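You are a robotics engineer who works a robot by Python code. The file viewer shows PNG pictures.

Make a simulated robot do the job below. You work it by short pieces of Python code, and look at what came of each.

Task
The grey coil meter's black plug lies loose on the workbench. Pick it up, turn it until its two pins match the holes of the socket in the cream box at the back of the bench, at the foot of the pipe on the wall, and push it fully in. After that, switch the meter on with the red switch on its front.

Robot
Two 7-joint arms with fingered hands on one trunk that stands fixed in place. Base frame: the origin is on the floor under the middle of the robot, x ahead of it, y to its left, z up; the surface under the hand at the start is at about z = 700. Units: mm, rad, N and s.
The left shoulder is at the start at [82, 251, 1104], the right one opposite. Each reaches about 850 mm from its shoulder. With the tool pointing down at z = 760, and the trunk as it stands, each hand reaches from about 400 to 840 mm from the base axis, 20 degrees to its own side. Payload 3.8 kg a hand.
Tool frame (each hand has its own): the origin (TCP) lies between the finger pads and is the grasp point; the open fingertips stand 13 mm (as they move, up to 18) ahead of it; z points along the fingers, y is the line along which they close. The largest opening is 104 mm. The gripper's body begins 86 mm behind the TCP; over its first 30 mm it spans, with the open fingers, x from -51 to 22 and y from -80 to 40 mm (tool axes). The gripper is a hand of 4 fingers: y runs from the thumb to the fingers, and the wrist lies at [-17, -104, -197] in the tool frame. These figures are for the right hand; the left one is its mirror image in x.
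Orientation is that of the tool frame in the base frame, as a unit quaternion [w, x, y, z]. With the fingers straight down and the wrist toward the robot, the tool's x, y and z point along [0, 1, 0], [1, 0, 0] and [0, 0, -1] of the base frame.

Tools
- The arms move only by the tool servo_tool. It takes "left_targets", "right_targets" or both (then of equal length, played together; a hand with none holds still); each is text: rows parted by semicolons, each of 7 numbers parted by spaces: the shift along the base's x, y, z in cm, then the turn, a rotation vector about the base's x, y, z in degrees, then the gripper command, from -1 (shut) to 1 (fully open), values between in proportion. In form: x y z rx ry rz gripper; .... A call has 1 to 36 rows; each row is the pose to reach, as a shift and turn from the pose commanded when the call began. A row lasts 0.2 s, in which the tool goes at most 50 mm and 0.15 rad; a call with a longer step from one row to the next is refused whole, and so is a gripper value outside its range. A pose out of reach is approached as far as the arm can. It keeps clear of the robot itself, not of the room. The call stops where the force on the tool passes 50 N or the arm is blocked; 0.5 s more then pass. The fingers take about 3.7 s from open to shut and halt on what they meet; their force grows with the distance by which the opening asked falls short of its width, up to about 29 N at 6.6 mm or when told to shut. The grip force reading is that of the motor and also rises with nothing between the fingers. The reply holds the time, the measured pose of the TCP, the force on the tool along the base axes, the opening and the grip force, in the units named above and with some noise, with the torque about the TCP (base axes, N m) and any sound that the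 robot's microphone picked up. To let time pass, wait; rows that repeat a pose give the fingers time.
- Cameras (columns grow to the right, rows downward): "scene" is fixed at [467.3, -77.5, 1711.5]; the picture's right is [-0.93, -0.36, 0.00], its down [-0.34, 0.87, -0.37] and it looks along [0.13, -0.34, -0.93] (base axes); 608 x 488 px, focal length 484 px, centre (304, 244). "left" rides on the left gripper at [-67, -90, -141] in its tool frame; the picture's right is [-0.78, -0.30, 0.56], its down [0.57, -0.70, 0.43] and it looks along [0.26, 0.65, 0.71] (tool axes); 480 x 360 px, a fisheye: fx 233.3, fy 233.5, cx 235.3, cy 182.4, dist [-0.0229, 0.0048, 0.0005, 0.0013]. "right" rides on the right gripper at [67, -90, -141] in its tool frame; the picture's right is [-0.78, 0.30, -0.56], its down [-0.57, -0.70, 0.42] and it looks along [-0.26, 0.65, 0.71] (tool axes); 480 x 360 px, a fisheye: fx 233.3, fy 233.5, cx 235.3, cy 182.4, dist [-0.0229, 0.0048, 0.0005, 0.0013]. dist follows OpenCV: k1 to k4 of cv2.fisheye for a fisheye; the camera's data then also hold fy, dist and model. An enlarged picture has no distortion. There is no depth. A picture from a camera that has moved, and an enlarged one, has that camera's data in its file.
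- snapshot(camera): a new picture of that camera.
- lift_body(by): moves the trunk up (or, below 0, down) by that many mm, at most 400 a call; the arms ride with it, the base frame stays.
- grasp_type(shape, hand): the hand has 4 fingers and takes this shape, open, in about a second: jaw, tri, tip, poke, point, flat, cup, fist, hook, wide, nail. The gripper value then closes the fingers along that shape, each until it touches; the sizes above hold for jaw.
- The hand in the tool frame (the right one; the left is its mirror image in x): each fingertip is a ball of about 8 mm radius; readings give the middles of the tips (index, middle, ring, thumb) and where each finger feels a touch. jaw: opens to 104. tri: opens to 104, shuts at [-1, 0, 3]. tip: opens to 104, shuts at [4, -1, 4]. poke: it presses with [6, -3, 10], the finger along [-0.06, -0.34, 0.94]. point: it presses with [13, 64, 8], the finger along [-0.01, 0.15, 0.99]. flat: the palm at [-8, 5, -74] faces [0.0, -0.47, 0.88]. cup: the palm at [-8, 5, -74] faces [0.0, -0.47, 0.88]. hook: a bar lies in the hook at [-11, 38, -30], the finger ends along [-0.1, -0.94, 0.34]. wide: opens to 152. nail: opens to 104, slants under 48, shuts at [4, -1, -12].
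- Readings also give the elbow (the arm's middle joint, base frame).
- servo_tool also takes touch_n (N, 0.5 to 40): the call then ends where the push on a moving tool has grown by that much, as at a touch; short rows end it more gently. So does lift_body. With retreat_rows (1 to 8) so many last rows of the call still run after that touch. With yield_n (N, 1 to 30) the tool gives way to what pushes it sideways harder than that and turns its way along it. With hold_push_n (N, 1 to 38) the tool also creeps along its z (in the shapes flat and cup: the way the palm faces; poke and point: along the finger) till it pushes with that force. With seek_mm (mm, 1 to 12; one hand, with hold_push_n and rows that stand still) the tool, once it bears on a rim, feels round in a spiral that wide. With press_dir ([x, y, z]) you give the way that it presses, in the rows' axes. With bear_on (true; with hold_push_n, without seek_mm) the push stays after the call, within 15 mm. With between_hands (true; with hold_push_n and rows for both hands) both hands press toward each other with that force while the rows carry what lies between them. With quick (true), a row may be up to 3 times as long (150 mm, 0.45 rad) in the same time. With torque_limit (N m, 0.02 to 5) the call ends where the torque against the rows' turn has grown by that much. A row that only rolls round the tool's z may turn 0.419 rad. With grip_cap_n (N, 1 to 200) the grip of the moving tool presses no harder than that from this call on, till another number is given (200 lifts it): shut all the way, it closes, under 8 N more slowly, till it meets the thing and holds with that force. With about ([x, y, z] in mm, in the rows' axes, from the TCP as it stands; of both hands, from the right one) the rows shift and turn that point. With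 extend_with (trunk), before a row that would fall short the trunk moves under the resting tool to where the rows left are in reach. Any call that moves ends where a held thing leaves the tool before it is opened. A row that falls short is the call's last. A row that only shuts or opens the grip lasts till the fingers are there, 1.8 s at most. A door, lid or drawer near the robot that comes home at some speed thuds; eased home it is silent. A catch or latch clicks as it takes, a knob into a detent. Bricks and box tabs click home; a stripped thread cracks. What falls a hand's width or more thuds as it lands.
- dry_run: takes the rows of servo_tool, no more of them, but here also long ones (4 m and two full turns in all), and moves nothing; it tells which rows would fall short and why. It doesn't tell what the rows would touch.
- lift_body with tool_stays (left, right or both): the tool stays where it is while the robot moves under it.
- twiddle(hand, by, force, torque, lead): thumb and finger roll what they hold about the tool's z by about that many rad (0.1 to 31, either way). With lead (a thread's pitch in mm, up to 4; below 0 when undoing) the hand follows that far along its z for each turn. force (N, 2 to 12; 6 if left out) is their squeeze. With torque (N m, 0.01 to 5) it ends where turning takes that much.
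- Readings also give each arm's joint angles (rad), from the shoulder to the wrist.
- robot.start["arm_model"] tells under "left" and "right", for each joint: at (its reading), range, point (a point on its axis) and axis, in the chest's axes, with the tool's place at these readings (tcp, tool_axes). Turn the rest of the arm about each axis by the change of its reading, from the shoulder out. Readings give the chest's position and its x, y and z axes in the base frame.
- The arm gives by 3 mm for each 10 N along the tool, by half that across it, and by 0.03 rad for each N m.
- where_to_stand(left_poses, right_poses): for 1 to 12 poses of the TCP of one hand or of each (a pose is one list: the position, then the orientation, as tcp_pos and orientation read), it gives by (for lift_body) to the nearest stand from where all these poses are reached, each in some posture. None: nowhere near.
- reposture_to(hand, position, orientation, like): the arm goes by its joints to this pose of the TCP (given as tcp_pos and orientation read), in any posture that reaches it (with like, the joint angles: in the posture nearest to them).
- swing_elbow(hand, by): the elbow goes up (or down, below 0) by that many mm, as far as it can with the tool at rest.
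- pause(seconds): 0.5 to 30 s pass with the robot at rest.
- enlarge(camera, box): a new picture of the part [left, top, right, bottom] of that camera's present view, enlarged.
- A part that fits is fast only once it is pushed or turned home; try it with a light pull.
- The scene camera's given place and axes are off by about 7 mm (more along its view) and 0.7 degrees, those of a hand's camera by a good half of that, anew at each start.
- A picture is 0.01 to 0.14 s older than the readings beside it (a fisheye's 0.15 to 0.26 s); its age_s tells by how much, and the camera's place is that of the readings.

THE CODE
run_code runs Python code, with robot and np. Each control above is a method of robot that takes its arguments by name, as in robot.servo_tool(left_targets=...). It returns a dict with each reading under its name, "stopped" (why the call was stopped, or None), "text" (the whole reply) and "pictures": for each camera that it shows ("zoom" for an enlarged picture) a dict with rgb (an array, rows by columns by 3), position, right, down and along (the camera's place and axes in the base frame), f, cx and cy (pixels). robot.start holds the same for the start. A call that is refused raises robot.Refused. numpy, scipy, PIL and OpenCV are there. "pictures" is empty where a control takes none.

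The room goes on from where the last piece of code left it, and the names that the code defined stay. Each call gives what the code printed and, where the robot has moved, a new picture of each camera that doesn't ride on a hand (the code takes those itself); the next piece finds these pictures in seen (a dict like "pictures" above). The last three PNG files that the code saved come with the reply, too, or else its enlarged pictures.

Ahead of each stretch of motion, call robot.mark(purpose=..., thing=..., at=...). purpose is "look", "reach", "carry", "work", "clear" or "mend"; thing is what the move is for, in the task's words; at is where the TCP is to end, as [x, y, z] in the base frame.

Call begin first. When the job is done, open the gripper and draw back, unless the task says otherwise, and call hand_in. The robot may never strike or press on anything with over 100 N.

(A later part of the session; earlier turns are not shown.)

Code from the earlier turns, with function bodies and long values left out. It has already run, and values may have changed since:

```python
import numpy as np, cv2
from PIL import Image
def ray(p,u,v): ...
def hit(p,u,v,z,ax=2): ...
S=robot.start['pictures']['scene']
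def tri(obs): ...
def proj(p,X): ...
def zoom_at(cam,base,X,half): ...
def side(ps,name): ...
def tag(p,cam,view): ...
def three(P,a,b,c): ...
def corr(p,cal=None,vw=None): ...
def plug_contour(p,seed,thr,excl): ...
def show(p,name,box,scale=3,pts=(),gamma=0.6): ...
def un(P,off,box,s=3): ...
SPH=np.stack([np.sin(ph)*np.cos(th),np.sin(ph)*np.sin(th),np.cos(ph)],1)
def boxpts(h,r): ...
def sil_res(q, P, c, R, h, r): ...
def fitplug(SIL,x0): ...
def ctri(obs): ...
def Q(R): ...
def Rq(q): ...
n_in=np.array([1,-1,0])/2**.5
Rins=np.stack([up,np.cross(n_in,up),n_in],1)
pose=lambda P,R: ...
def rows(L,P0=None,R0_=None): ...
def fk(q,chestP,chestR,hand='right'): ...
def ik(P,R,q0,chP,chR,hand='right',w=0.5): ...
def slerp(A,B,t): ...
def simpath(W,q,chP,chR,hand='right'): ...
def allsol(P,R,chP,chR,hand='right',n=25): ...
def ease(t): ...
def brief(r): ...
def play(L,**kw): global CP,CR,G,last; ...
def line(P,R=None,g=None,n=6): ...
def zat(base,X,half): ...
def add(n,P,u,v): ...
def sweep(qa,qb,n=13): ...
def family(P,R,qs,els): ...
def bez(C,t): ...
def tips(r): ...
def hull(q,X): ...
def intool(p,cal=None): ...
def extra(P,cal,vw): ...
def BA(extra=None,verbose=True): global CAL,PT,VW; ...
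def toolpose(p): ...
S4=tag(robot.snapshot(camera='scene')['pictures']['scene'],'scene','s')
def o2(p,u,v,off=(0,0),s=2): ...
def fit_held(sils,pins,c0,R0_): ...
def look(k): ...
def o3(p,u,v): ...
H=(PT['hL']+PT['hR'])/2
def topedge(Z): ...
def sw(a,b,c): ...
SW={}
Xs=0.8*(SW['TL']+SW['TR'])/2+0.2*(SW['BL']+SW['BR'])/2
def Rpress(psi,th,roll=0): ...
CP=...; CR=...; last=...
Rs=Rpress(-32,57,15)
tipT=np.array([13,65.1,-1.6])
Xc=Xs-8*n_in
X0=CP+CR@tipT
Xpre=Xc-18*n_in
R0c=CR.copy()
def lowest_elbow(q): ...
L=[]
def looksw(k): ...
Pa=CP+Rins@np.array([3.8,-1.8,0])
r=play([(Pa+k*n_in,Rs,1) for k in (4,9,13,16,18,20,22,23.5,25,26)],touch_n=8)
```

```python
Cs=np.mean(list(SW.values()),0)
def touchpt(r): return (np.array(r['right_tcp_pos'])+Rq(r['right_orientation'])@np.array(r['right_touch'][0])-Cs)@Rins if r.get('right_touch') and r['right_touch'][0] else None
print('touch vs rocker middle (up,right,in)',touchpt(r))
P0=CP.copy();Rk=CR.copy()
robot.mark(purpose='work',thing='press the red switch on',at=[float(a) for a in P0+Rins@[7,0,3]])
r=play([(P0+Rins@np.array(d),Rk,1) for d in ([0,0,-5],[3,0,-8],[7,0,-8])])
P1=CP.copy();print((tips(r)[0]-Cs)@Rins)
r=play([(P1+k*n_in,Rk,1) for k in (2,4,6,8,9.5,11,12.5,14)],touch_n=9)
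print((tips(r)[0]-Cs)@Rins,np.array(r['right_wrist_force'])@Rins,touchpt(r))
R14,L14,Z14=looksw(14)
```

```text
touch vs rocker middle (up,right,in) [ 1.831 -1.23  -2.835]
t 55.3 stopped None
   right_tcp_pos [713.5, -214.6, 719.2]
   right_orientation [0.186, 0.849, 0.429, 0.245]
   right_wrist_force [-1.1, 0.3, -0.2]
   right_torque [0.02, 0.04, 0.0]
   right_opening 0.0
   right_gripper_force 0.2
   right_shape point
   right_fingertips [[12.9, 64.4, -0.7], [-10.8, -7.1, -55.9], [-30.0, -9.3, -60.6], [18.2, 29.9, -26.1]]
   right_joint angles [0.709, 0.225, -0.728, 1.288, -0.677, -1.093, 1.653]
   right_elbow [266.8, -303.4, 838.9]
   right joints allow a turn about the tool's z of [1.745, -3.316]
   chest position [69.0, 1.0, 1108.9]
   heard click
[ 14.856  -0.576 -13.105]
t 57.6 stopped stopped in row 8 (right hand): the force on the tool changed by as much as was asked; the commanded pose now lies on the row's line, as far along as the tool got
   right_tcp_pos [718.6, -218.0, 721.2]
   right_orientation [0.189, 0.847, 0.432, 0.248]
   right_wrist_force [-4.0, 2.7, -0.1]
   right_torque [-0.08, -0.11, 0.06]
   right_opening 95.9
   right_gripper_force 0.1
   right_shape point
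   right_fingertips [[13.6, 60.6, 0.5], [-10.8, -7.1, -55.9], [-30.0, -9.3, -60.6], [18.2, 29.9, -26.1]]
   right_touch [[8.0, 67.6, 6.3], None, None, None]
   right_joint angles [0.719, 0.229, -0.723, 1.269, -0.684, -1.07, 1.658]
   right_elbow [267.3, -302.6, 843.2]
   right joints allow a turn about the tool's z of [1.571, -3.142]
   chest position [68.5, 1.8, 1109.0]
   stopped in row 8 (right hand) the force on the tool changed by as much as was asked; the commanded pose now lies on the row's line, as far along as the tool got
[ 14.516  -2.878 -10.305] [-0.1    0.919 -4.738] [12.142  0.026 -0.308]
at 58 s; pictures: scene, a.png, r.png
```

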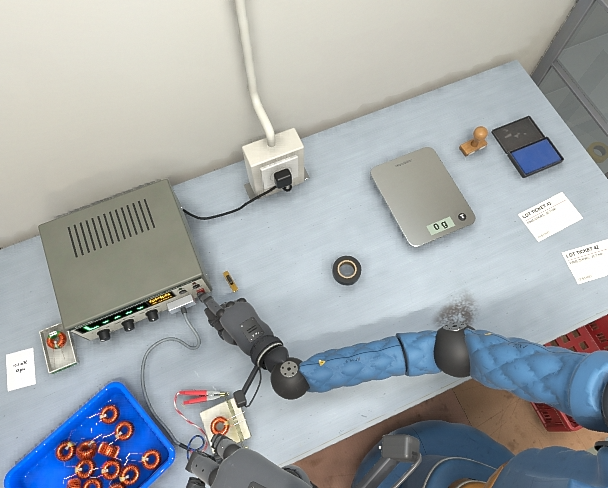

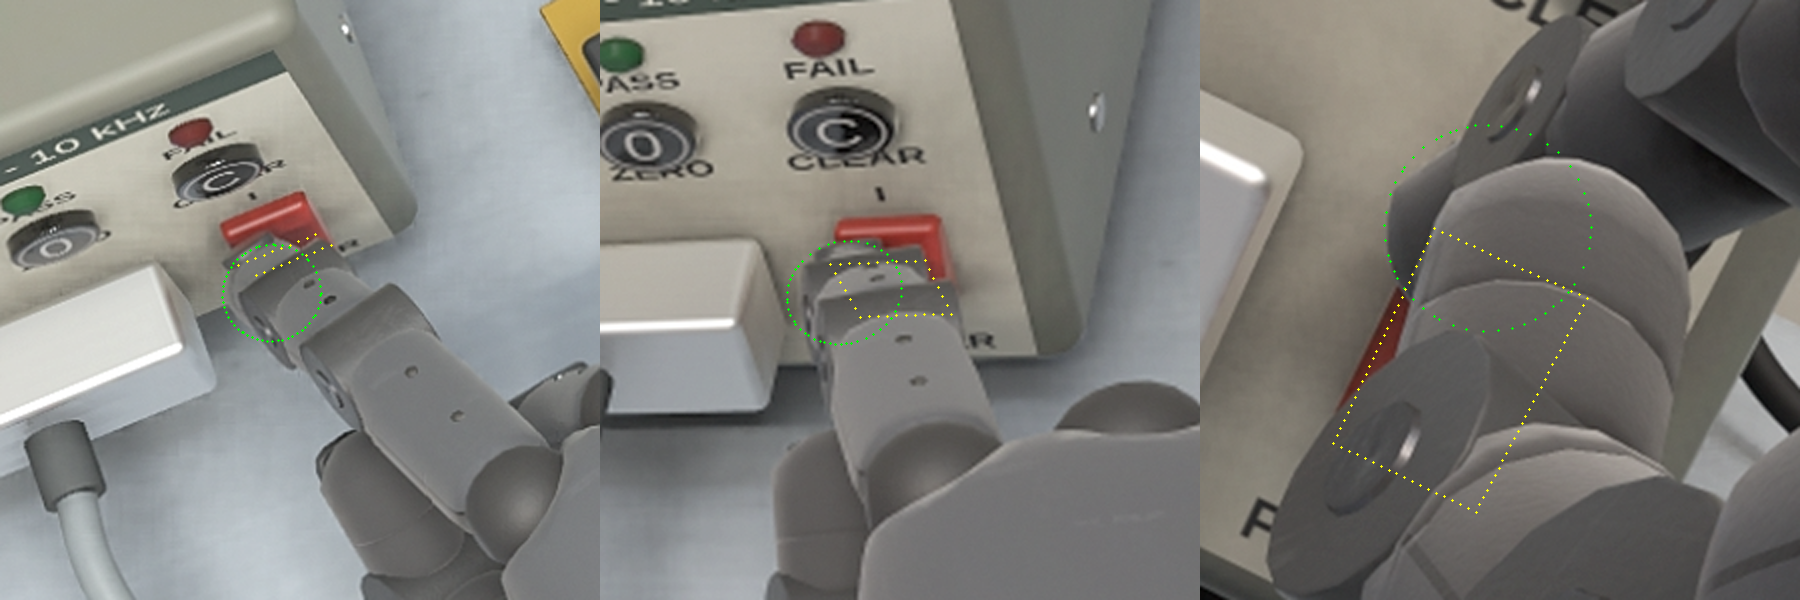

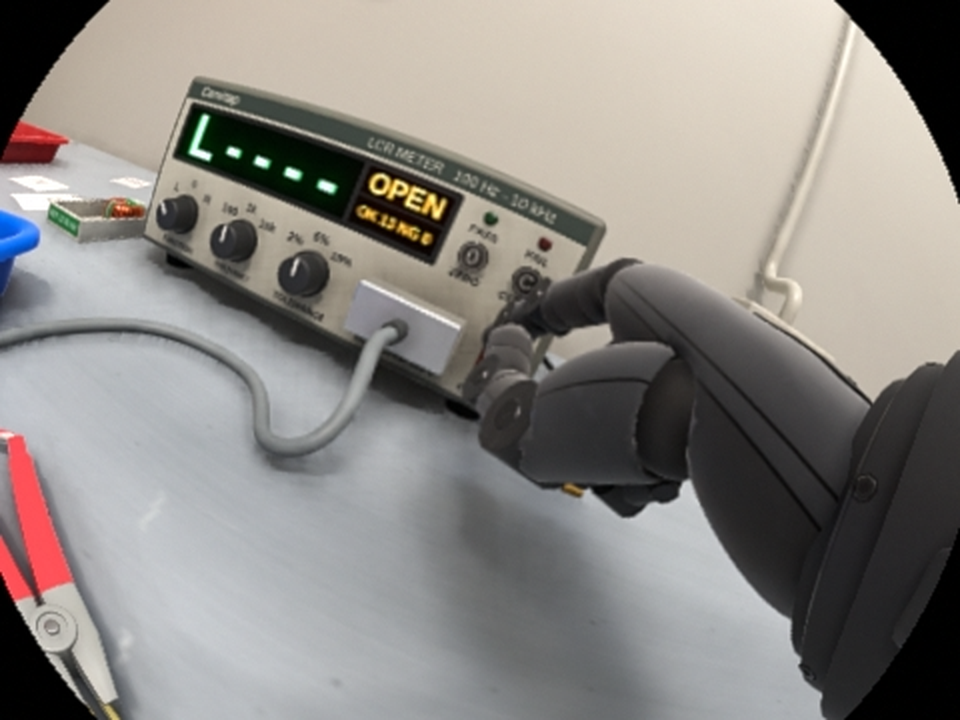

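```python
P0=CP.copy();Pe=P0+np.array([-85,-10,135.])
robot.mark(purpose='clear',thing='red switch',at=[float(a) for a in Pe])
r=play([(bez([P0,P0-45*n_in+[0,0,5],P0+[-70,15,60],Pe],ease(t)),CR,1) for t in np.linspace(0,1,11)[1:]])
r=robot.grasp_type(shape='jaw',hand='right');last=r;brief(r)
Sf=tag(robot.snapshot(camera='scene')['pictures']['scene'],'scene','s')
Lf=tag(robot.snapshot(camera='left')['pictures']['left'],'left','lf')
Zp=zat(S4,H-15*n_in,40);print('plug edge',topedge(Zp))
side([Zp,zat(Lf,[810,-215,775],42),zat(Lf,H,16)],'a.png')
Image.fromarray(np.concatenate([S['rgb'],Sf['rgb']],1)).resize((1824,732),Image.LANCZOS).save('b.png')
```

```text
t 60.1 stopped None
   right_tcp_pos [634.3, -230.5, 853.9]
   right_orientation [0.186, 0.849, 0.428, 0.247]
   right_wrist_force [-0.4, 0.0, -0.6]
   right_torque [-0.01, 0.03, 0.01]
   right_opening 0.0
   right_gripper_force 0.1
   right_shape point
   right_fingertips [[12.7, 62.5, -1.2], [-10.8, -7.1, -55.9], [-30.0, -9.3, -60.6], [18.2, 29.9, -26.1]]
   right_joint angles [0.616, 0.375, -0.623, 1.953, -0.511, -1.471, 1.302]
   right_elbow [237.0, -352.1, 840.0]
   right joints allow a turn about the tool's z of [1.92, -5.411]
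   chest position [68.5, 1.5, 1109.3]
t 61.0 stopped None
   right_tcp_pos [634.4, -230.4, 853.6]
   right_orientation [0.186, 0.849, 0.428, 0.248]
   right_wrist_force [-0.5, 0.0, -0.5]
   right_torque [-0.03, 0.0, -0.01]
   right_opening 94.8
   right_gripper_force 0.2
   right_shape jaw
   right_fingertips [[12.5, 57.3, 3.3], [-11.2, 54.9, 4.8], [-33.7, 50.0, 2.8], [1.1, -55.2, 2.8]]
   right_joint angles [0.616, 0.375, -0.623, 1.953, -0.513, -1.471, 1.302]
   right_elbow [240.0, -352.8, 836.1]
   chest position [68.5, 1.5, 1109.3]
plug edge 185.580851711742
at 61 s; pictures: scene, a.png, b.png
```

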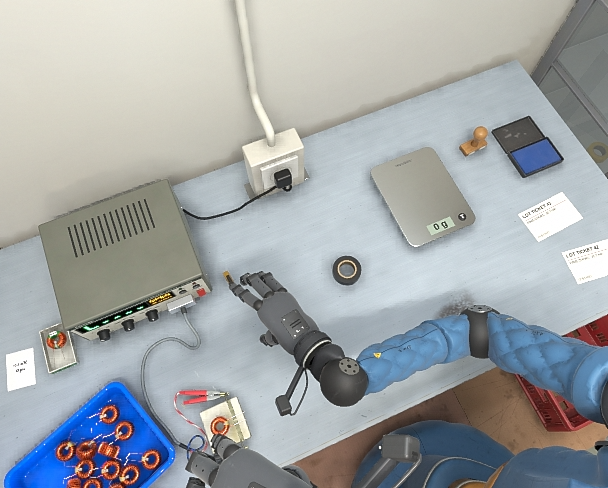

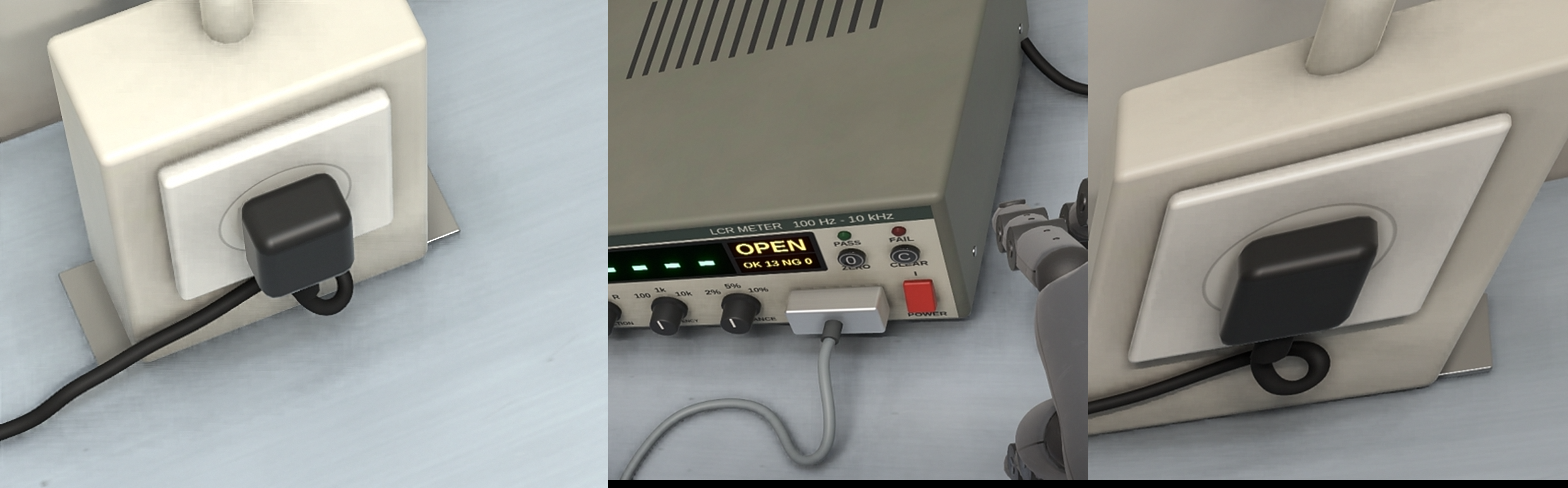

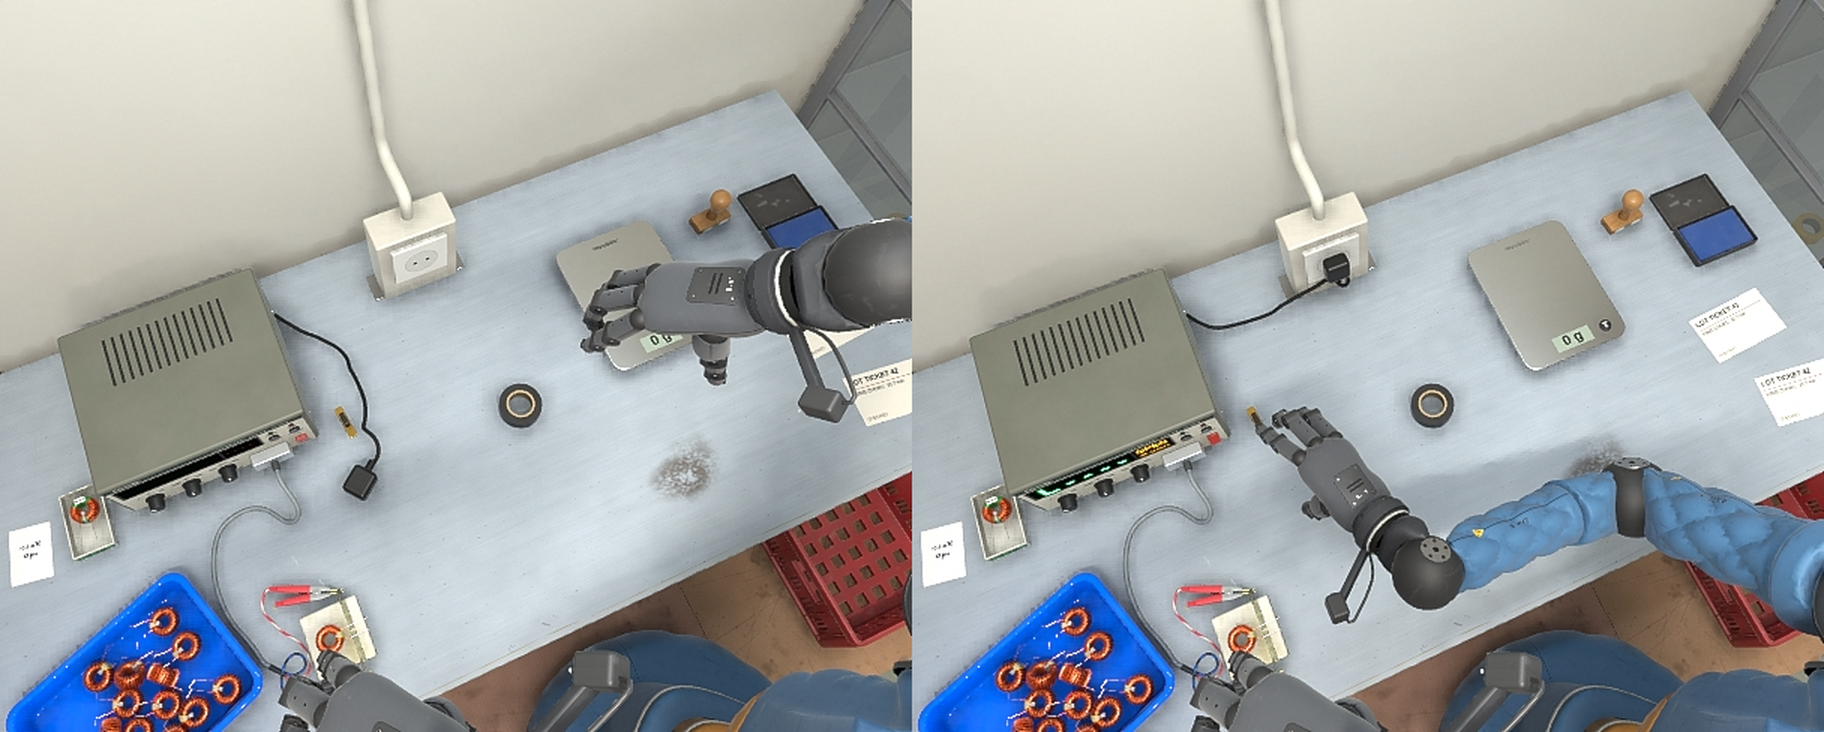

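Request:
hand_in()

```text
Handed in.
```

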